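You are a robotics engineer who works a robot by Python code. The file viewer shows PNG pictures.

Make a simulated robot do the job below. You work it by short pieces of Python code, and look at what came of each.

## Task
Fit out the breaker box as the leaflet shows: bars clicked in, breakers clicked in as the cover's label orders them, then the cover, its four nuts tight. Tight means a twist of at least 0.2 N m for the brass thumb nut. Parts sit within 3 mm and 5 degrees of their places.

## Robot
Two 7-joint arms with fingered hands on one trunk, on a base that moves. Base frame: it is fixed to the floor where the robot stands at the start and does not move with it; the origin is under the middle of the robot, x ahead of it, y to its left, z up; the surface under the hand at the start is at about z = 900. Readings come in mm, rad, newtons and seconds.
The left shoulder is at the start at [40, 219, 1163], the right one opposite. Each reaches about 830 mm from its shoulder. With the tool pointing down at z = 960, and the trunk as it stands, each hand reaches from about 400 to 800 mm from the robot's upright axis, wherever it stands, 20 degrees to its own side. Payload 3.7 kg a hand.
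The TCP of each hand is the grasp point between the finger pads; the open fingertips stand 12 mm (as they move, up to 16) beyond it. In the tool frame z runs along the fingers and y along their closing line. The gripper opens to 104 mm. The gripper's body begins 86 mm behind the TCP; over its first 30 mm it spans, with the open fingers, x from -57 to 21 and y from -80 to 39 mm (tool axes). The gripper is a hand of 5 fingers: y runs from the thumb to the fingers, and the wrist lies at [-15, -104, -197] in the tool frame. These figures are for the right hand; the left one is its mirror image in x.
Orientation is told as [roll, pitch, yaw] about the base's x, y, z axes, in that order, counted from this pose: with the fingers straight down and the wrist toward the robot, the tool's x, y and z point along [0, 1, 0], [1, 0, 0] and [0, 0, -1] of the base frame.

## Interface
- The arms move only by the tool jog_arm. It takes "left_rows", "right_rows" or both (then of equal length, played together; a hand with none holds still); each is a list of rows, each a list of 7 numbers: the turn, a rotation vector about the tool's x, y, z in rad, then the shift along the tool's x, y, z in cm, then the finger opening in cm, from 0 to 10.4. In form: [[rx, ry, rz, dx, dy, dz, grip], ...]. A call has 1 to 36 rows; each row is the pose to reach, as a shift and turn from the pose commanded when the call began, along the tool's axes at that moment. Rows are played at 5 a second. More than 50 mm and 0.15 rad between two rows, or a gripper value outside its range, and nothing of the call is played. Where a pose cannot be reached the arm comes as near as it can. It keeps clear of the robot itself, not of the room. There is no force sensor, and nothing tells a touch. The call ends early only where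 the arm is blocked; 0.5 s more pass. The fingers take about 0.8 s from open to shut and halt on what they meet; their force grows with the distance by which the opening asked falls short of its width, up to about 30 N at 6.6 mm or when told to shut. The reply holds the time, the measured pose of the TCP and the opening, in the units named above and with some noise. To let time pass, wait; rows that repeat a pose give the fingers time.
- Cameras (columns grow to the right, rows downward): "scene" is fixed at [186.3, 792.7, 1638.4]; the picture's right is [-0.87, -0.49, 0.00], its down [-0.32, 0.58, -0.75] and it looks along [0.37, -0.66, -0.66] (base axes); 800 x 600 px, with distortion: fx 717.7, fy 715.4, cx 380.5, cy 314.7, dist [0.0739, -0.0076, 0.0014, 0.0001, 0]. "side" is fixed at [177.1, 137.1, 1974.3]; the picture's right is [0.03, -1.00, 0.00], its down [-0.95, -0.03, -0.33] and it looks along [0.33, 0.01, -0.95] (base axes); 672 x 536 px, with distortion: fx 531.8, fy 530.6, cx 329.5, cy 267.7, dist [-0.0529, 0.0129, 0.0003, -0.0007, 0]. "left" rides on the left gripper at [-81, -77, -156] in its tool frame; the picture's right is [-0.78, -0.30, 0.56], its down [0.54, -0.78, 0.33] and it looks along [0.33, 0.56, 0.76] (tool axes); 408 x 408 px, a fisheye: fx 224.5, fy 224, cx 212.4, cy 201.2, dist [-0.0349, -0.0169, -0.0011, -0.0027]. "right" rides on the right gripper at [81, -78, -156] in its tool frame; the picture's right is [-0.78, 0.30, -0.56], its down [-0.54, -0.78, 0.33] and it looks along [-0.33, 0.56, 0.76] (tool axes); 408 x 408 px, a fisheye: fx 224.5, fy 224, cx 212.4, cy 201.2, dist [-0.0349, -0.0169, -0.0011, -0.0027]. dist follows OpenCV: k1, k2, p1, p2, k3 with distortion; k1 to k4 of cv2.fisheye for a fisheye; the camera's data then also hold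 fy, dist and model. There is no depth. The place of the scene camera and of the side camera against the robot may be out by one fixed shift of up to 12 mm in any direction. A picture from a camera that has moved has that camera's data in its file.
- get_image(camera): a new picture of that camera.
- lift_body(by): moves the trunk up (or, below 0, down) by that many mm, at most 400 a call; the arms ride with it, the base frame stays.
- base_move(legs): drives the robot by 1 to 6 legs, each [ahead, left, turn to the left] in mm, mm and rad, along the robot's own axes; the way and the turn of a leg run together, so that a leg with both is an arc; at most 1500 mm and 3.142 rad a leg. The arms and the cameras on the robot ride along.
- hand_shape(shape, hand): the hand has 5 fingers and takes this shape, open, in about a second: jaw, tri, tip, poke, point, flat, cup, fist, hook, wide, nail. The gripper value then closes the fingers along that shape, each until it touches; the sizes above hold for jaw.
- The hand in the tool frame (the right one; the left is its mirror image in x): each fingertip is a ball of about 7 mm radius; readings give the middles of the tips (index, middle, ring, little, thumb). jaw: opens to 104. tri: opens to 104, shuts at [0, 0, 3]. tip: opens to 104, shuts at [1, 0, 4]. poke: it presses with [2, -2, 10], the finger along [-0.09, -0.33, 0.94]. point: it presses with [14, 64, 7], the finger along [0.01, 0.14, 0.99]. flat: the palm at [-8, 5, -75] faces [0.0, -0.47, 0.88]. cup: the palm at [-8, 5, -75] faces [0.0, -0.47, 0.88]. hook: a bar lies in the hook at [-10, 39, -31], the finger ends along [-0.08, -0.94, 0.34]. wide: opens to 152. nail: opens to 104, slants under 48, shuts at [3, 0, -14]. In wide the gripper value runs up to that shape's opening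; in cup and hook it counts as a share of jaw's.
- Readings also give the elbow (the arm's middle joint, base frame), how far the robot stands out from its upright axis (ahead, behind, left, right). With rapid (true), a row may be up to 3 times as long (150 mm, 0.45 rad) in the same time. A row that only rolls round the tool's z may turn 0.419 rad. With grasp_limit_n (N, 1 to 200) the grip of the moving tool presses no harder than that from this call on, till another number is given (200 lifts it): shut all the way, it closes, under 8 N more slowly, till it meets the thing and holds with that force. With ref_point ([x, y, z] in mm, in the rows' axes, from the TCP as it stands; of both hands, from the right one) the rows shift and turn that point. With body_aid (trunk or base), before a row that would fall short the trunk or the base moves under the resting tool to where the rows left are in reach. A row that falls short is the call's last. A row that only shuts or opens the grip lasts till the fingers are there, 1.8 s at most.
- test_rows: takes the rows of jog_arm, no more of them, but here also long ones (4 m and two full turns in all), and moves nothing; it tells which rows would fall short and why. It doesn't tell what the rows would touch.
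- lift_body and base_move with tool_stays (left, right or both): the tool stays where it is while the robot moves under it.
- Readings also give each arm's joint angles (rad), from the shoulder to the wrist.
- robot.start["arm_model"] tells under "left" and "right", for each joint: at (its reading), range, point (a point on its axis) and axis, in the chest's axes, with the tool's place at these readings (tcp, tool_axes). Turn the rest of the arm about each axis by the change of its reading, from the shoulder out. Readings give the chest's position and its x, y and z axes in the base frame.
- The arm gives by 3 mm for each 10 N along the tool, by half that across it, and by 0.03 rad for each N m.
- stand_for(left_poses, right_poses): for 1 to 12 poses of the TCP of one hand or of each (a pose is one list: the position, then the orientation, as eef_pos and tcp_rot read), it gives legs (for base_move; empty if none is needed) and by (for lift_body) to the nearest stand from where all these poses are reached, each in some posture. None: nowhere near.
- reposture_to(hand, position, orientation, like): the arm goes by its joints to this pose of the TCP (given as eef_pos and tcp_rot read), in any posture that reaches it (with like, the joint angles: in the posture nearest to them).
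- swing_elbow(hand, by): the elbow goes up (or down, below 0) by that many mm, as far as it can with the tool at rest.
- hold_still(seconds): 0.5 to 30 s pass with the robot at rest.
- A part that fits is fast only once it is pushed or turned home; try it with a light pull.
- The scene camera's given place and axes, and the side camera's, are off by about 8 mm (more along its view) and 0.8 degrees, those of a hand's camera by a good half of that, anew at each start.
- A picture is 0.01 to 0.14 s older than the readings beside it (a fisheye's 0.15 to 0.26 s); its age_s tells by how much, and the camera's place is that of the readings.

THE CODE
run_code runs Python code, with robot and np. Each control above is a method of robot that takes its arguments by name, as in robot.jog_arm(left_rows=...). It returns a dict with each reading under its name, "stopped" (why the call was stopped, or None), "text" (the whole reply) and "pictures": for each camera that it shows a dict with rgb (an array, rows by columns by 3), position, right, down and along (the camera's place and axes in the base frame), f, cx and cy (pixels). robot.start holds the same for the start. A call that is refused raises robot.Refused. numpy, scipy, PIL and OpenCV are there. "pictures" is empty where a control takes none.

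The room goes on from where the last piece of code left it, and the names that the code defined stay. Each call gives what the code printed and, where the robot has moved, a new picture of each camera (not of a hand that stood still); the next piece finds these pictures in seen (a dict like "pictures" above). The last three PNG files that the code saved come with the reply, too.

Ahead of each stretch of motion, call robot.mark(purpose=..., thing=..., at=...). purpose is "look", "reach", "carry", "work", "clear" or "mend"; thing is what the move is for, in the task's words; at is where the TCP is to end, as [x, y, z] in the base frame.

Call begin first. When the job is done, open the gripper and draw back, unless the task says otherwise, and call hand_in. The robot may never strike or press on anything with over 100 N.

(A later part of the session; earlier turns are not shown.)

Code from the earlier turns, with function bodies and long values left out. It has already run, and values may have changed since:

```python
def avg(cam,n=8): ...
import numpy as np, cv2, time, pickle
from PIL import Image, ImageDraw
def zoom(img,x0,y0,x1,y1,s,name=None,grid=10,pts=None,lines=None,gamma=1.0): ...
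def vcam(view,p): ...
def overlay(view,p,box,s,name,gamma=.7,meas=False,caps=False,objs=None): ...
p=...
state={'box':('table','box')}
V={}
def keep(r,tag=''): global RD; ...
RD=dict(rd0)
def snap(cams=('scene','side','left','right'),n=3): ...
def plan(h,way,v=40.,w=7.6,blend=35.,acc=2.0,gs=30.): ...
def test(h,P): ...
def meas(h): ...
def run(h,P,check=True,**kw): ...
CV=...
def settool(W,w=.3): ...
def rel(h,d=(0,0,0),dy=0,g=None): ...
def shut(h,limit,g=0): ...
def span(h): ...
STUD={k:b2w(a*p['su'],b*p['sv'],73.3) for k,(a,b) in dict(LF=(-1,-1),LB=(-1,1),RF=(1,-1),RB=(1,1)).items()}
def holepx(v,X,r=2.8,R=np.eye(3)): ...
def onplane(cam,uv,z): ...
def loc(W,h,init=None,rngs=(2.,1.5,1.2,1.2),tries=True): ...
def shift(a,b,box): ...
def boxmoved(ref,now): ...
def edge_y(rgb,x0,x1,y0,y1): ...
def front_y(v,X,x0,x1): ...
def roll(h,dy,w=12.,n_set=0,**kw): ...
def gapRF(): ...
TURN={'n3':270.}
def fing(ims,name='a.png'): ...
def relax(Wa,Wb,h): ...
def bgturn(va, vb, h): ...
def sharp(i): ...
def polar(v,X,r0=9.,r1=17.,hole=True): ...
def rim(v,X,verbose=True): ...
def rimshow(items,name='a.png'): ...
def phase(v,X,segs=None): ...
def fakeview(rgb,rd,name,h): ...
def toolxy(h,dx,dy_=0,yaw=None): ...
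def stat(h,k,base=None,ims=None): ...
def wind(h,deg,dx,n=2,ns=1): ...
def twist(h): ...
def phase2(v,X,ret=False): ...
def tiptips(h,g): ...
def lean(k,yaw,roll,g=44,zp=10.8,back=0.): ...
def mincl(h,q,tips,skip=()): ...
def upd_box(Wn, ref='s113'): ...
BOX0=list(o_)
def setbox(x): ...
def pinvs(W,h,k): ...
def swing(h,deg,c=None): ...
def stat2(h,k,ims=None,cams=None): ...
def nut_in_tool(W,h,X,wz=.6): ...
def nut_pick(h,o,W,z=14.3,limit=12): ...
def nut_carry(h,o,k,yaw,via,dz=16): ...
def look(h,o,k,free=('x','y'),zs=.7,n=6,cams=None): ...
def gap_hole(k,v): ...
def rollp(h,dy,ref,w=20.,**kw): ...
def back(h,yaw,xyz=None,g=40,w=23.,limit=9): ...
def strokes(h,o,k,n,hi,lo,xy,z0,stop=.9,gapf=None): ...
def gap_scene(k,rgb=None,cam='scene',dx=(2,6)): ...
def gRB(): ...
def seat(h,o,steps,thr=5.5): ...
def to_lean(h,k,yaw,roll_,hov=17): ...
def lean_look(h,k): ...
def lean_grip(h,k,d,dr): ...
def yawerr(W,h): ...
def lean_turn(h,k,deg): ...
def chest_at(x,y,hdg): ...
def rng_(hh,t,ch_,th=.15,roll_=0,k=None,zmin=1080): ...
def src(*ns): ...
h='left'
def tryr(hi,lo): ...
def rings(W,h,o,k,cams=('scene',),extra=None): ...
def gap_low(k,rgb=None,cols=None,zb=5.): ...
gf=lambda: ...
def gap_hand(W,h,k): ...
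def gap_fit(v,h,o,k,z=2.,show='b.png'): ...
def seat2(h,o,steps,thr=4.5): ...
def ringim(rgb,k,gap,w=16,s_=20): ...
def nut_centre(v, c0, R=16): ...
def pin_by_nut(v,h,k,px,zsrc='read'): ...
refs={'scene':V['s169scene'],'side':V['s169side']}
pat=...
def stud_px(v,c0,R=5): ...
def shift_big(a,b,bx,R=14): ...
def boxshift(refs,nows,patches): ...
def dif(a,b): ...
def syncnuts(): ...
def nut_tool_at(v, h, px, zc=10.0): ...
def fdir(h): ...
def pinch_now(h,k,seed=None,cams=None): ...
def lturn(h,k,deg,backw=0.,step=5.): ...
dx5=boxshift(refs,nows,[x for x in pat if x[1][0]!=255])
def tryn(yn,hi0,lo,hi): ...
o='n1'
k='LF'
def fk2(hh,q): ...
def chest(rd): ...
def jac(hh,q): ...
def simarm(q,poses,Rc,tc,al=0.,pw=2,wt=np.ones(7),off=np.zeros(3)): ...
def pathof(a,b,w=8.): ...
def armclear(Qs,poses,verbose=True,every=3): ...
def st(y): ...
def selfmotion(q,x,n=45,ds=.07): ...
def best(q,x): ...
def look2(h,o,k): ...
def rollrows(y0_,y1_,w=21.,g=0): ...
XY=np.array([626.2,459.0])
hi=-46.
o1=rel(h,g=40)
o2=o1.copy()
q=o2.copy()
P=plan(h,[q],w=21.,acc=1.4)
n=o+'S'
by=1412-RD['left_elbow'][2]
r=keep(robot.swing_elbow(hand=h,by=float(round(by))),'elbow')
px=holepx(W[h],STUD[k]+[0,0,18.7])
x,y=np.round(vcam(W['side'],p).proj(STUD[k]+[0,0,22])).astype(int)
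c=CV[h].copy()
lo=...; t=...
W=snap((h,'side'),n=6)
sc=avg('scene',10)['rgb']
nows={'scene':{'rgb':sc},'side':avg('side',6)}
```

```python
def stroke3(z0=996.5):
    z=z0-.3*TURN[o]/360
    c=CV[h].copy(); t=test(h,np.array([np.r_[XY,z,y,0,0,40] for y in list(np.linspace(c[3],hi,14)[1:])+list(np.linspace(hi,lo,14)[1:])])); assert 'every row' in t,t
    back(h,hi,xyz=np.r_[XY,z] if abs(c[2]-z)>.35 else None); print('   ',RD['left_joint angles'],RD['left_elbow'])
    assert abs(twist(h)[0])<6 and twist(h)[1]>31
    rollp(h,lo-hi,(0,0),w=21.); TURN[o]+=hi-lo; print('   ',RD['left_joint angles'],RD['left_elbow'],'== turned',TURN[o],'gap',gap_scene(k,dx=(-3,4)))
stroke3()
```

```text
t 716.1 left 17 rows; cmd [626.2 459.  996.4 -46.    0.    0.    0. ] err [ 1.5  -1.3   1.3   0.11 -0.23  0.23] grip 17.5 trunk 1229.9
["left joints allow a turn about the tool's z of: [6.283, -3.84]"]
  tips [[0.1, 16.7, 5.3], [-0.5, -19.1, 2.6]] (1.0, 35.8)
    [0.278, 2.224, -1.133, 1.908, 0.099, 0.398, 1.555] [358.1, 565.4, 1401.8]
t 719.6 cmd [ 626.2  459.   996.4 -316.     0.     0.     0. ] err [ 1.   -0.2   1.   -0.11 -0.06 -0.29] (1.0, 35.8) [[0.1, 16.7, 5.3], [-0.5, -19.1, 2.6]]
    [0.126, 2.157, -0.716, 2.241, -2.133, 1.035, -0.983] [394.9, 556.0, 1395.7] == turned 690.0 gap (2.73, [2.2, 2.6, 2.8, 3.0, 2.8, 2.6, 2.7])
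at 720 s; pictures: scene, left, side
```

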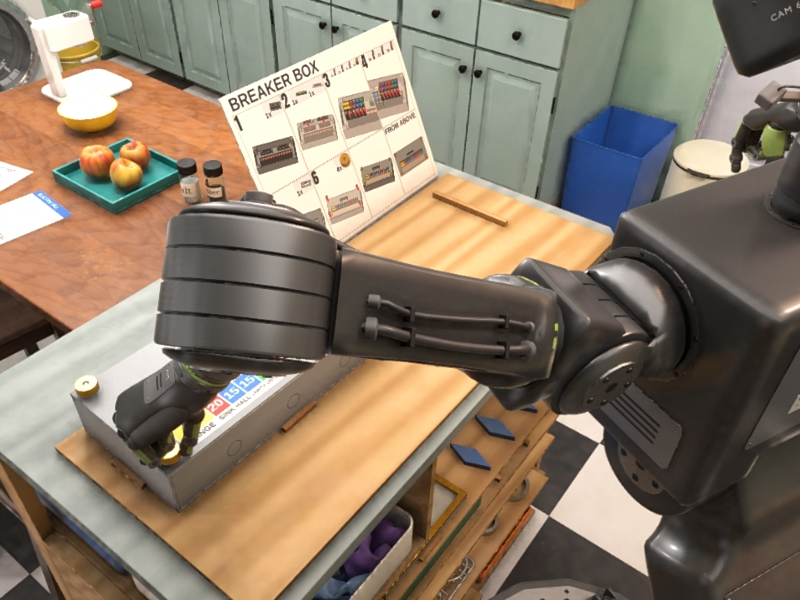

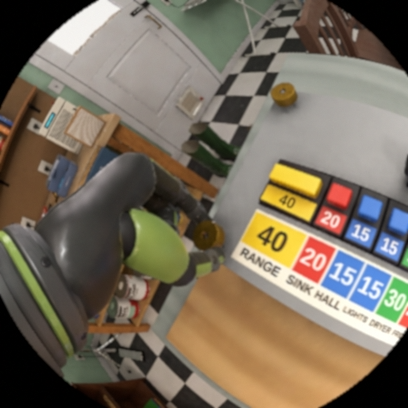

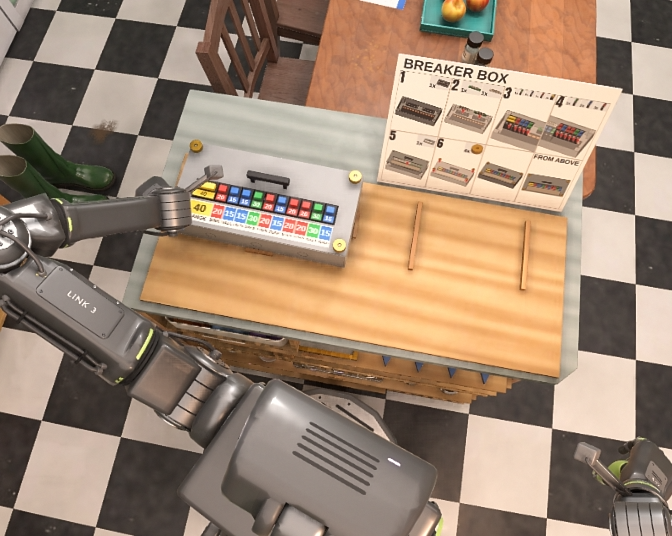

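```python
stroke3(); stroke3()
```

```text
t 725.7 left 18 rows; cmd [626.2 459.  995.9 -46.    0.    0.    0. ] err [ 3.1  -1.6  -0.32  0.16  0.17 -0.06] grip 21.0 trunk 1228.8
["left joints allow a turn about the tool's z of: [6.283, -3.84]"]
  tips [[-0.6, 15.3, 4.8], [-1.6, -18.4, 2.7]] (1.7, 33.7)
    [0.262, 2.224, -1.124, 1.904, 0.108, 0.403, 1.552] [364.1, 561.2, 1400.8]
t 729.2 cmd [ 626.2  459.   995.9 -316.     0.     0.     0. ] err [ 1.5  -0.5  -1.02 -0.63 -0.06 -0.06] (1.0, 34.0) [[-0.6, 15.3, 4.8], [-1.2, -18.7, 3.3]]
    [0.147, 2.142, -0.73, 2.241, -2.143, 1.045, -0.998] [389.3, 553.6, 1386.1] == turned 960.0 gap (1.87, [1.7, 1.8, 1.9, 2.0, 2.2, 2.1, 1.8])
t 735.9 left 17 rows; cmd [626.2 459.  995.9 -46.    0.    0.    0. ] err [ 1.3  -0.4  -0.52 -0.24 -0.17  0.11] grip 22.0 trunk 1230.0
["left joints allow a turn about the tool's z of: [6.283, -3.84]"]
  tips [[0.1, 17.8, 4.1], [-0.1, -17.8, 3.0]] (0.3, 35.6)
    [0.284, 2.215, -1.134, 1.901, 0.075, 0.403, 1.571] [358.5, 569.0, 1399.7]
t 739.5 cmd [ 626.2  459.   995.9 -316.     0.     0.     0. ] err [ 0.2  -0.4  -0.02 -0.05  0.    0.  ] (0.7, 35.1) [[0.1, 17.8, 4.1], [-0.3, -17.3, 1.6]]
    [0.166, 2.122, -0.726, 2.243, -2.138, 1.079, -1.005] [391.9, 560.3, 1384.8] == turned 1230.0 gap (1.16, [0.4, 0.9, 1.4, 1.4, 1.3, 1.2, 1.1])
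at 739 s; pictures: scene, left, side
```

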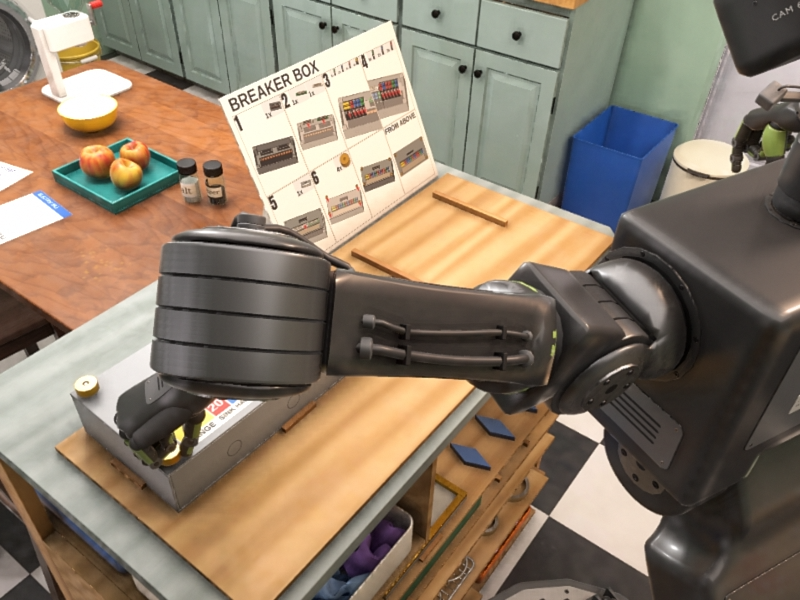

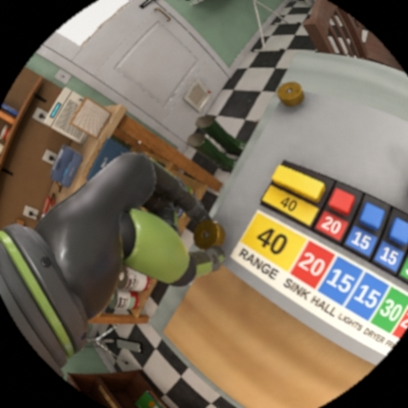

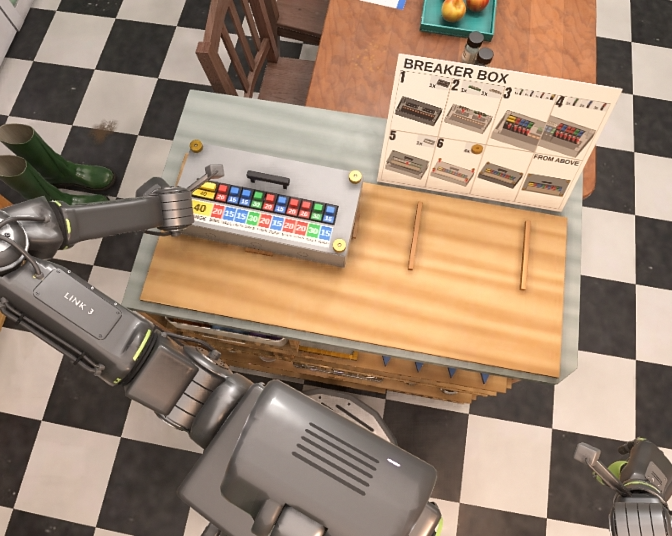

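```python
nows={'scene':avg('scene',8),'side':avg('side',8)}
patS=[pat[5],pat[6],('side',(345,165,365,185),992.),('side',(210,205,250,228),982.)]
dxx=boxshift(refs,nows,patS); print(dx5)
W=snap((h,'side'),n=6); settool(W); E=loc(W,h,rngs=(6.,4.,3.,2.,1.5,1.2))
Image.fromarray(overlay(W[h],p,(150,60,408,400),4,None)).save('b.png')
Image.fromarray(cv2.resize(dif(V['s218side']['rgb'],nows['side']['rgb'])[110:300,100:420],None,fx=5,fy=5,interpolation=cv2.INTER_CUBIC)).save('a.png')
```

```text
side (240, 172, 290, 232) [ 0.89 -0.76] 0.92 [ 1.76 -1.73]
side (290, 195, 350, 252) [0.42 0.89] 0.93 [-1.95 -0.9 ]
side (345, 165, 365, 185) [1.97 1.92] 0.95 [-4.44 -4.14]
side (210, 205, 250, 228) [ 0.54 -1.74] 0.88 [ 3.94 -0.79]
box shift [ 1.72 -2.56] turn -1.859 deg res [-0.09 -0.24 -0.08  0.39  0.12  0.05  0.05 -0.2 ]
[ 1.65 -2.5  -0.03]
s219
loc score 90 N 134 e 0.64 actual-cmd [ 3.37 -1.64 -5.29  0.4  -0.11 -0.21] -read [ 3.17 -1.24 -5.27  0.45 -0.11 -0.21] sd [0.21 0.19 0.39]
at 739 s; pictures: b.png, a.png
```

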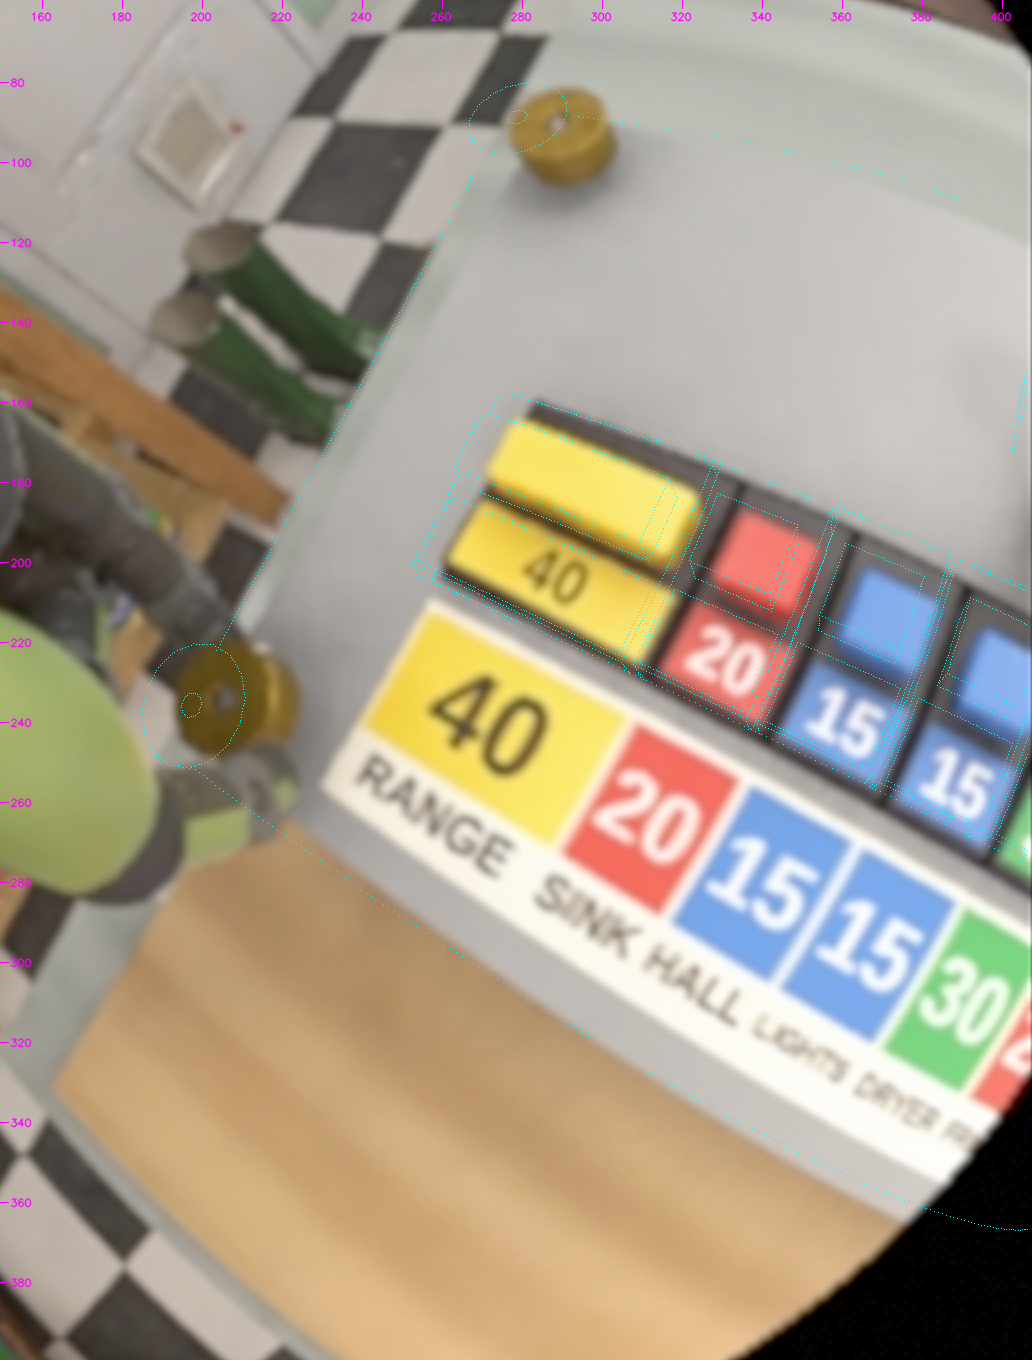

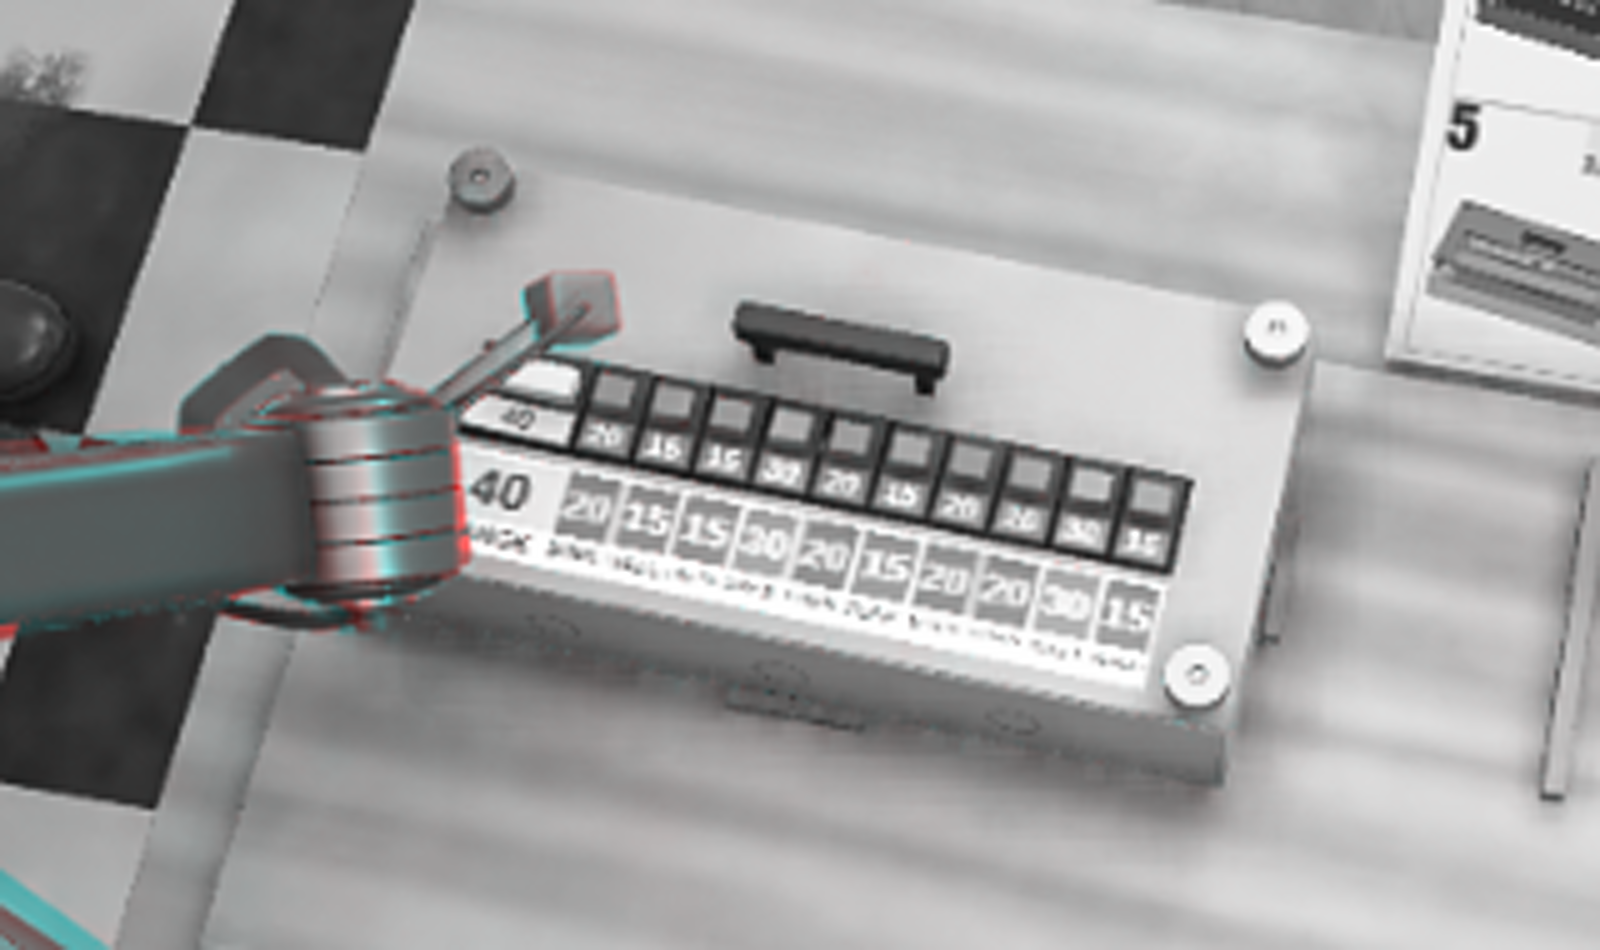

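```python
z=995.4; t=test(h,np.array([np.r_[XY,z,y,0,0,40] for y in list(np.linspace(CV[h][3],hi,14)[1:])+list(np.linspace(hi,lo,14)[1:])])); assert 'every row' in t,t
back(h,hi,xyz=np.r_[XY,z]); print(RD['left_elbow'])
done=seat2(h,o,[220,25,25]); print(done,TURN[o],RD['left_grip_width'])
W=snap((h,'scene'),n=8); settool(W); E=loc(W,h); px=stud_px(W[h],np.array([205.5,235.]),R=4); print(px,'gap',gap_scene(k,dx=(-3,4)),'phase',phase2(W[h],onplane(vcam(W[h],p),px,STUD[k][2]+15.3)),'hand',CV[h][3]%30)
Image.fromarray(np.hstack([ringim(W['scene']['rgb'],k,0,w=18,s_=20),zoom(W[h]['rgb'],170,200,250,280,9,None,gamma=.7)])).save('a.png')
```

```text
t 745.5 left 18 rows; cmd [626.2 459.  995.4 -46.    0.    0.    0. ] err [ 1.7  -1.6  -0.6   0.05  0.    0.  ] grip 19.8 trunk 1228.5
["left joints allow a turn about the tool's z of: [6.283, -3.84]"]
  tips [[-0.2, 16.5, 3.8], [-0.4, -19.3, 3.6]] (0.3, 35.8)
[362.4, 563.6, 1404.0]
t 748.6 cmd [ 626.2  459.   995.4 -266.     0.     0.     0. ] err [ 1.3  -0.6  -1.1  -0.38 -0.11  0.11] (0.8, 27.3) [[0.1, 12.6, 4.0], [-0.3, -14.7, 2.3]]
resists at 1450.0 lat 1.4
True 1450.0 17.1
s220
loc score 104 N 132 e 0.43 actual-cmd [ 0.3   0.88 -0.8  -0.29 -0.07 -0.03] -read [-1.    1.48  0.3   0.09  0.05 -0.14] sd [0.2  0.13 0.25]
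[205.95 235.05] gap (3.41, [8.8, 7.7, 0.1, -0.0, -0.2, 4.5, 3.4]) phase (17.4, 0.16, 1.0) hand 4.0
at 749 s; pictures: scene, left, side, a.png
```

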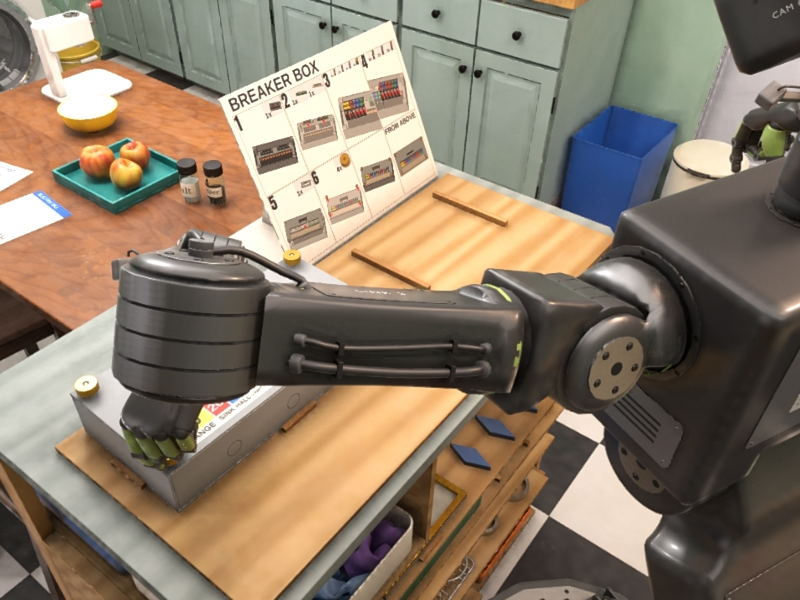

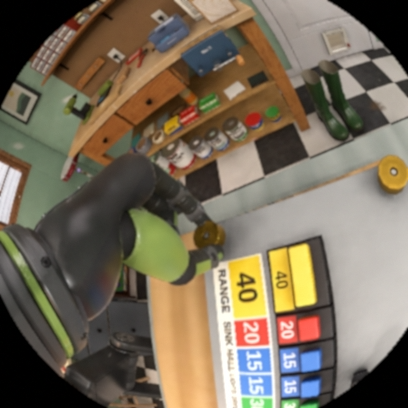

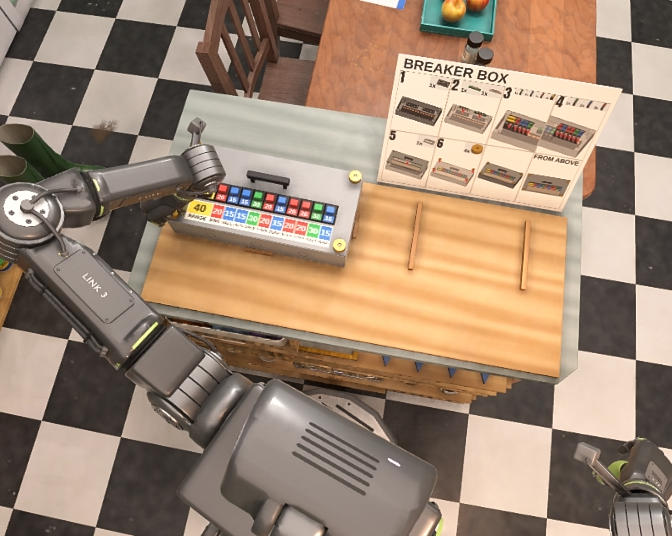

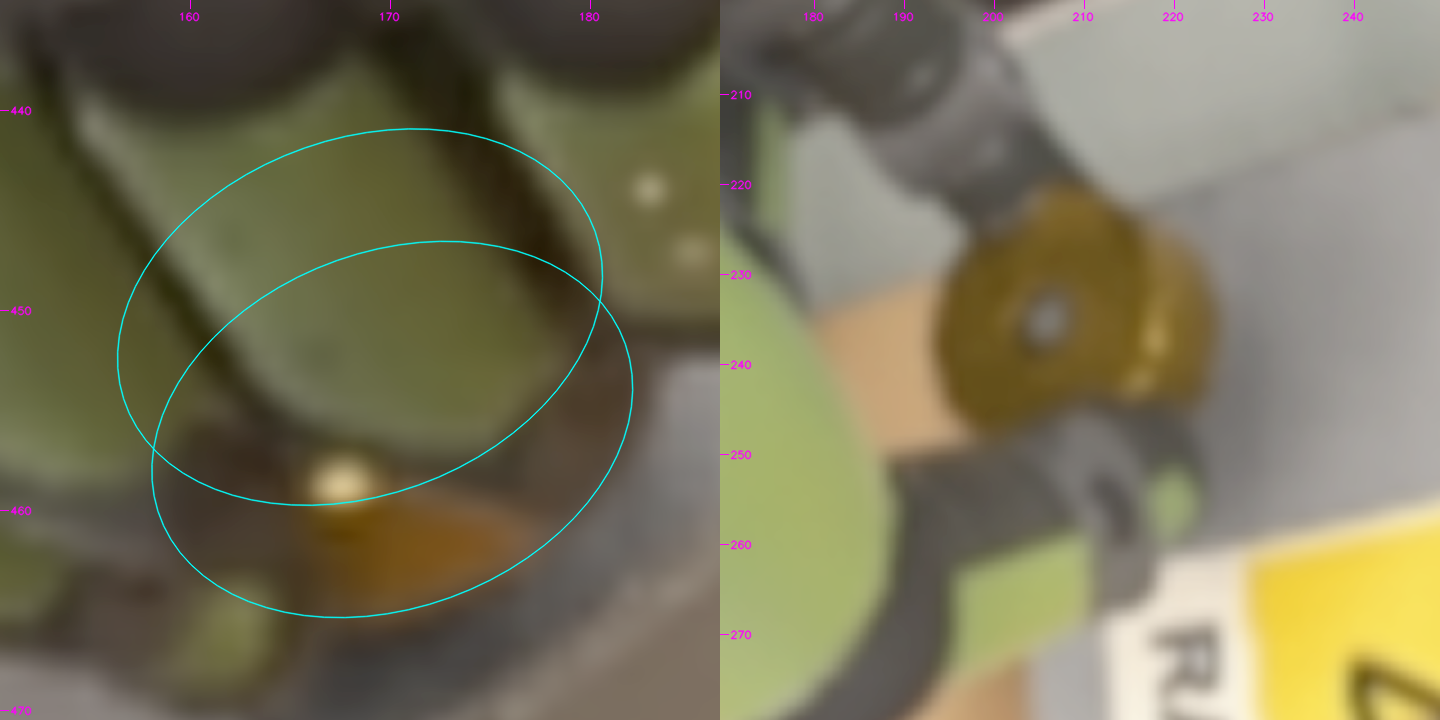

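```python
def ustep(dy):
    c=CV[h].copy(); n=int(np.ceil(dy/8)); P=[rel(h,dy=-dy*(i+1)/n) for i in range(n)]; run(h,P+[P[-1]]); TURN[o]+=dy
    W=snap((h,'scene'),n=8); settool(W); E=loc(W,h); px=stud_px(W[h],np.array([205.5,235.]),R=4); ph=phase2(W[h],onplane(vcam(W[h],p),px,STUD[k][2]+15.3)); lag=(ph[0]+15-CV[h][3]+8)%30-8
    print('turned',TURN[o],px.round(1),'phase',ph,'lag %.1f'%lag,twist(h),[RD[h+'_fingertips'][i] for i in(0,4)],'gap',gap_scene(k,dx=(-3,4))[0])
    UI.append(zoom(W[h]['rgb'],180,208,240,272,7,None,gamma=.7)); Image.fromarray(np.hstack(UI[-4:])).save('a.png'); return W,lag
UI=[zoom(W[h]['rgb'],180,208,240,272,7,None,gamma=.7)]
W,lag=ustep(16)
if lag<5 and abs(twist(h)[0])<5: W,lag=ustep(16)
```

```text
t 749.8 left 3 rows; cmd [ 626.2  459.   995.4 -282.     0.     0.     0. ] err [ 1.2  -0.5  -1.1  -0.19 -0.06  0.17] grip 17.1 trunk 1229.4
["left joints allow a turn about the tool's z of: [3.84, -2.269]"]
s221
loc score 152 N 199 e 0.48 actual-cmd [ 0.61  0.89 -0.26 -0.21  0.05  0.2 ] -read [-0.59  1.39  0.84 -0.02  0.11  0.03] sd [0.11 0.11 0.3 ]
turned 1466.0 [205.9 235. ] phase (1.4, 0.19, 1.0) lag -1.6 (0.8, 27.3) [[0.1, 12.6, 4.0], [-0.3, -14.7, 2.3]] gap 5.59
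t 754.4 left 3 rows; cmd [ 626.2  459.   995.4 -298.     0.     0.     0. ] err [ 1.1  -0.8  -0.7  -0.18  0.29 -0.11] grip 14.4 trunk 1230.2
["left joints allow a turn about the tool's z of: [3.491, -6.283]"]
s222
loc score 136 N 191 e 0.59 actual-cmd [ 0.84  1.72 -0.76  0.58 -0.03 -0.12] -read [-0.26  2.52 -0.06  0.76 -0.32 -0.  ] sd [0.1  0.12 0.31]
turned 1482.0 [206.1 236. ] phase (15.2, 0.21, 1.2) lag -1.8 (0.8, 27.3) [[0.1, 12.6, 4.0], [-0.3, -14.7, 2.3]] gap -1.34
at 754 s; pictures: scene, left, side, a.png
```

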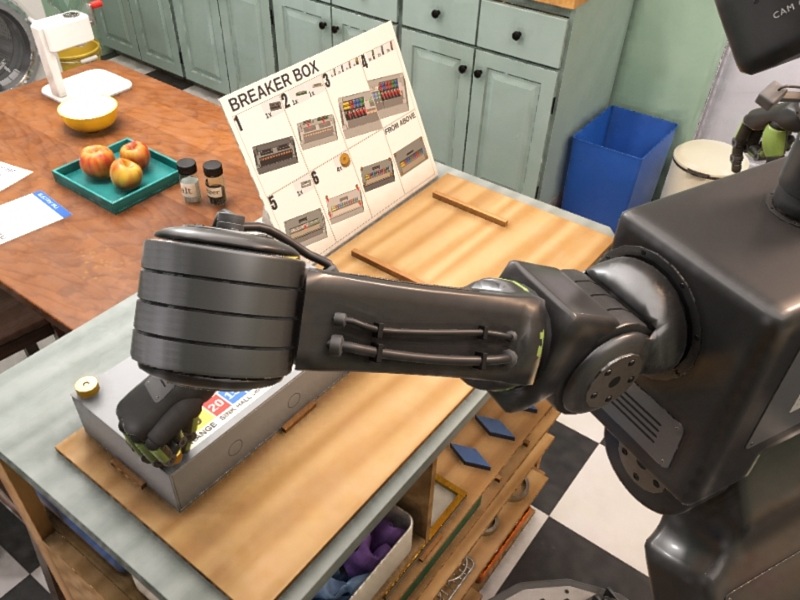

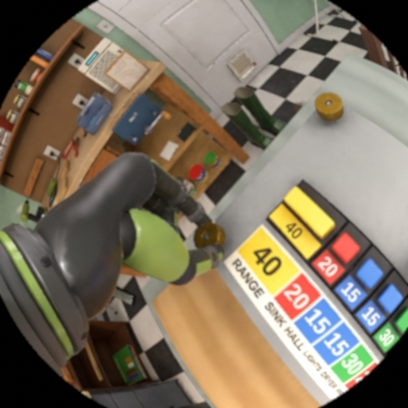

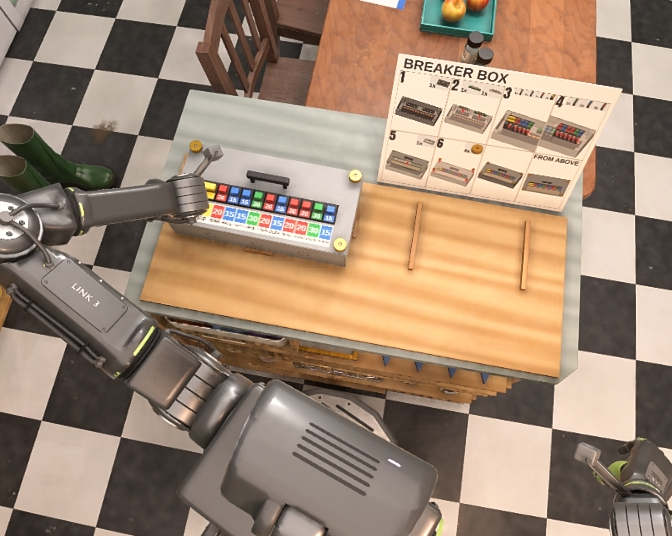

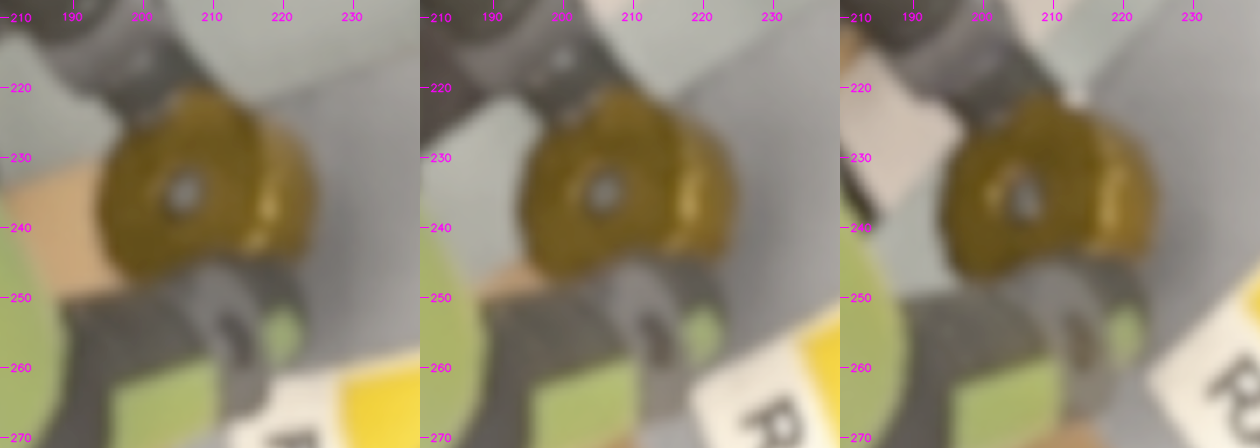

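```python
nows={'scene':avg('scene',8),'side':avg('side',8)}
patS=[pat[5],pat[6],('side',(345,165,365,185),992.),('side',(220,205,255,230),982.),('scene',(215,428,310,478),950.)]
dxx=boxshift({'side':V['s218side'],'scene':V['s211scene']},nows,patS[:4])
print(shift(V['s220scene']['rgb'],nows['scene']['rgb'],(72,372,100,400)),shift(V['s221scene']['rgb'],nows['scene']['rgb'],(72,372,100,400)))
print(RD['left_joint angles']); 
for y in(-316,-330,-345,-360): print(y,test(h,np.array([rel(h,dy=(y+298)*s) for s in(.33,.66,1.)]))[:120])
```

```text
side (240, 172, 290, 232) [0.18 0.02] 0.99 [-0.04 -0.37]
side (290, 195, 350, 252) [ 0.3  -0.35] 0.95 [ 0.79 -0.59]
side (345, 165, 365, 185) [ 0.08 -0.61] 0.95 [ 1.44 -0.16]
side (220, 205, 255, 230) [0.1  0.14] 0.96 [-0.31 -0.23]
box shift [ 0.06 -0.2 ] turn 0.373 deg res [ 0.11  0.06  0.03 -0.02 -0.17  0.27  0.02 -0.3 ]
[0.27 0.48] [0.2  0.35]
[0.023, 2.063, -0.534, 2.171, -1.97, 1.283, -0.812]
-316 every row is in reach
-330 every row is in reach
-345 every row is in reach
-360 every row is in reach
at 754 s; pictures: scene, side
```

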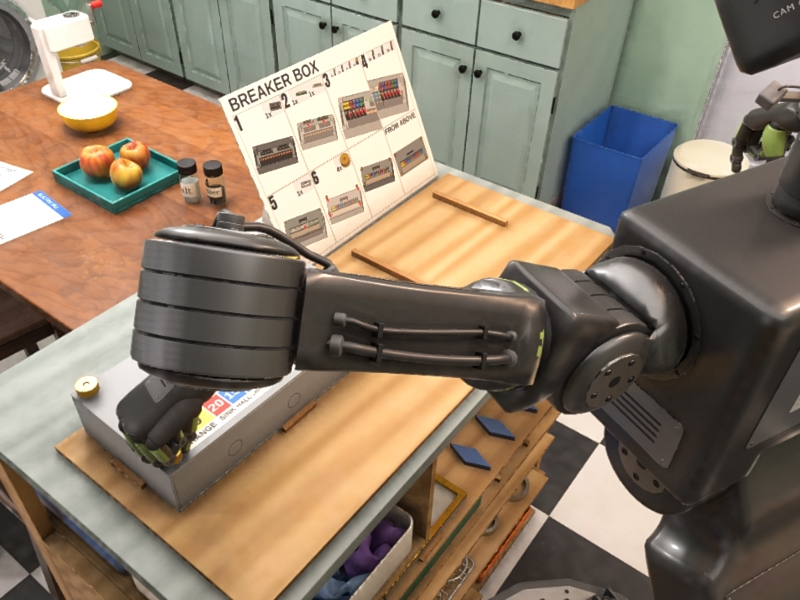

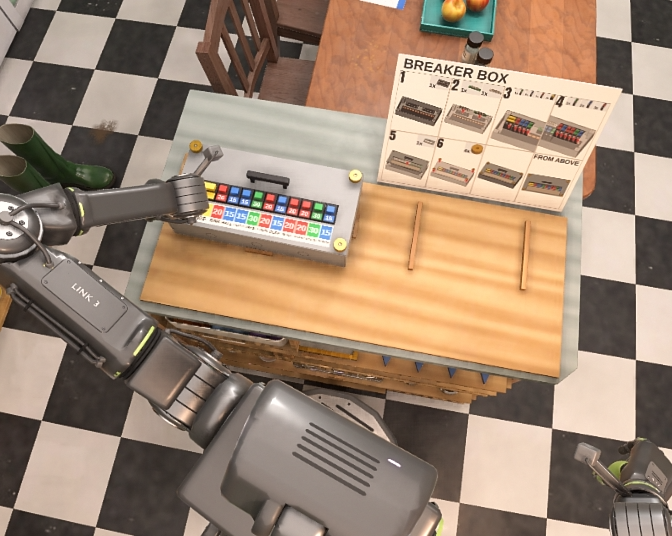

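```python
cur=np.array([p['box.x'],p['box.y'],p['box.a']])-np.array(BOX0); setbox(cur+dxx); syncnuts()
def ustep(dy,sh=(0,0,0)):
    c=CV[h].copy(); n=int(np.ceil(dy/8)); P=[rel(h,np.array(sh)*(i+1)/n,dy=-dy*(i+1)/n) for i in range(n)]; run(h,P+[P[-1]]); TURN[o]+=dy
    W=snap((h,'scene','side'),n=8); settool(W); E=loc(W,h); px=stud_px(W[h],np.array([205.5,235.]),R=4); ph=phase2(W[h],onplane(vcam(W[h],p),px,STUD[k][2]+15.3)); lag=(ph[0]+15-CV[h][3]+8)%30-8
    print('turned',TURN[o],px.round(1),'phase',ph,'lag %.1f'%lag,twist(h),[RD[h+'_fingertips'][i] for i in(0,4)],'gap',gap_scene(k,dx=(-3,4)))
    UI.append(zoom(W[h]['rgb'],180,208,240,272,7,None,gamma=.7)); Image.fromarray(np.hstack(UI[-4:])).save('a.png'); return W,lag
W,lag=ustep(16,(-.6,-.6,0))
if lag<3 and abs(twist(h)[0])<5: W,lag=ustep(16)
```

```text
{'LF': array([625.67, 458.19, 980.95]), 'LB': array([781.12, 428.54, 980.95]), 'RF': array([560.51, 116.62, 980.95]), 'RB': array([715.96,  86.96, 980.95])}
t 755.3 left 3 rows; cmd [ 625.6  458.4  995.4 -314.     0.     0.     0. ] err [ 1.8  -0.4  -0.6   0.12  0.23 -0.11] grip 14.3 trunk 1229.8
["left joints allow a turn about the tool's z of: [3.142, -5.585]"]
s223
loc score 184 N 230 e 0.42 actual-cmd [ 0.06  1.07  0.11  0.17  0.36 -0.29] -read [-1.74  1.47  0.71  0.05  0.14 -0.18] sd [0.14 0.12 0.34]
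turned 1498.0 [206.2 235.8] phase (0.8, 0.12, 2.0) lag -0.2 (0.8, 27.3) [[0.1, 12.6, 4.0], [-0.3, -14.7, 2.3]] gap (0.69, [0.3, 0.4, 0.4, 0.7, 1.0, 1.0, 0.7])
t 756.1 left 3 rows; cmd [ 625.6  458.4  995.4 -330.     0.     0.     0. ] err [ 1.5  -0.1  -0.7   0.08  0.06  0.06] grip 14.0 trunk 1229.8
["left joints allow a turn about the tool's z of: [2.967, -5.236]"]
s224
loc score 76 N 143 e 0.88 actual-cmd [ 4.87  0.04 -4.72  0.33 -0.05 -0.12] -read [ 3.37  0.14 -4.02  0.25 -0.11 -0.17] sd [0.23 0.21 0.43]
turned 1514.0 [206.5 235.8] phase (19.7, 0.12, 1.8) lag 4.7 (7.2, 28.0) [[0.1, 12.6, 4.0], [-3.4, -15.2, 1.8]] gap (0.53, [0.4, 0.5, 0.5, 0.6, 0.6, 0.1, 0.5])
at 756 s; pictures: scene, left, side, a.png
```

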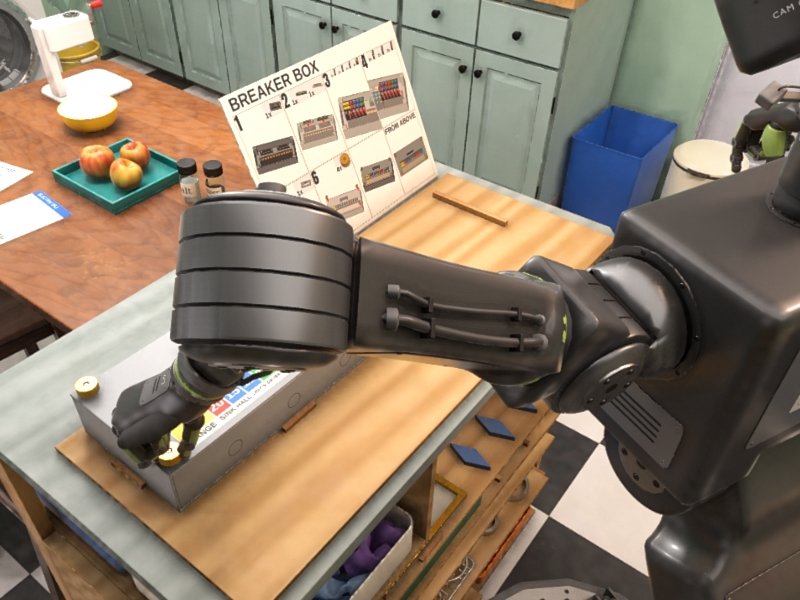

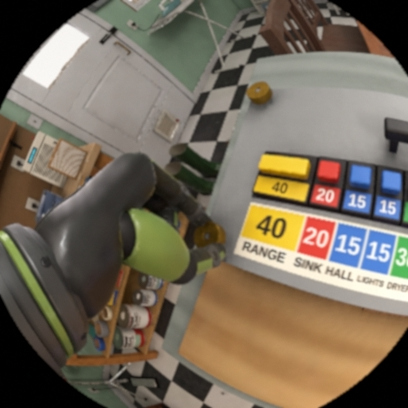

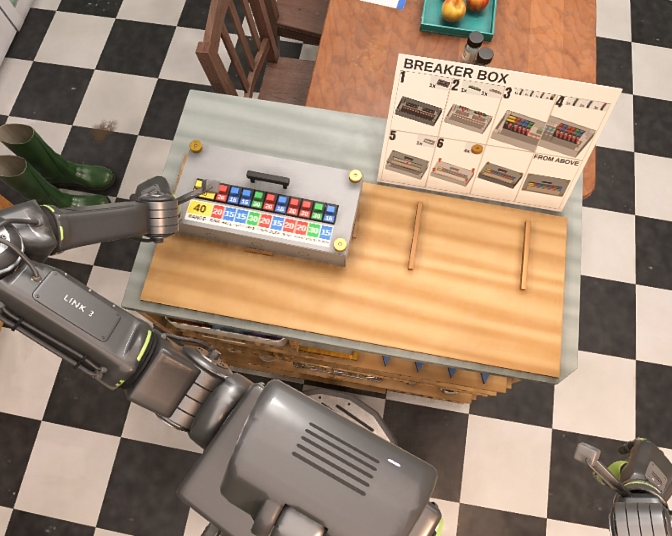

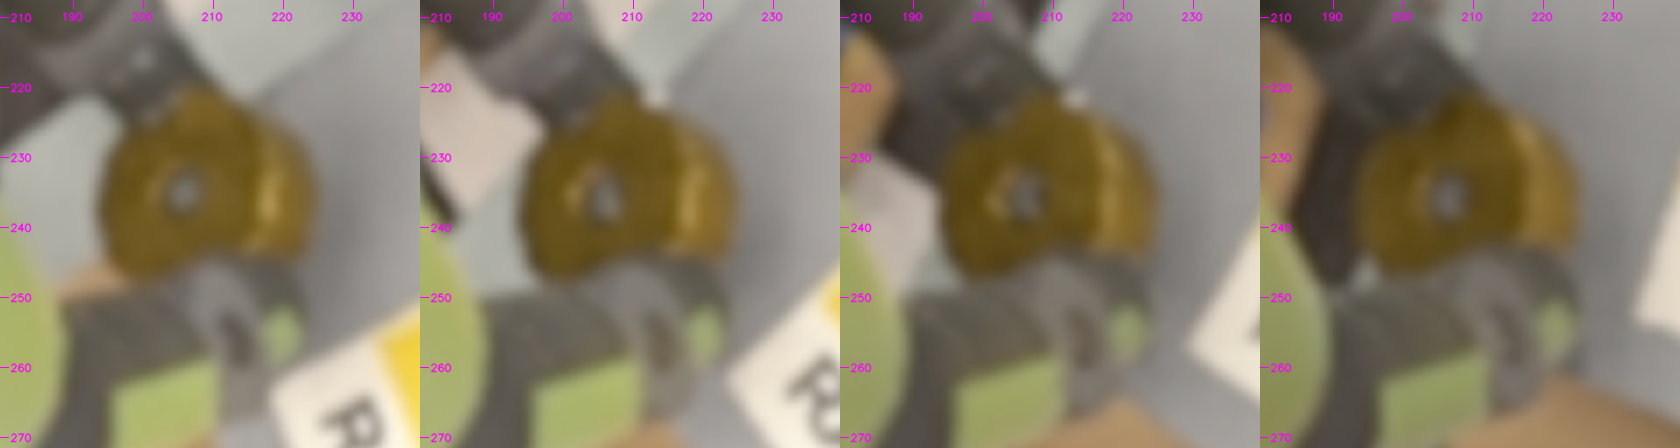

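```python
from PIL import Image
for c,fn in (('scene','a.png'),('side','b.png'),('left','c.png')):
    r=robot.get_image(camera=c); im=r['pictures'][c]['rgb']
    I=Image.fromarray(im); 
    if c=='left': I=I.resize((816,816),Image.LANCZOS)
    I.save(fn)
```

```text
at 756 s; pictures: a.png, b.png, c.png
```

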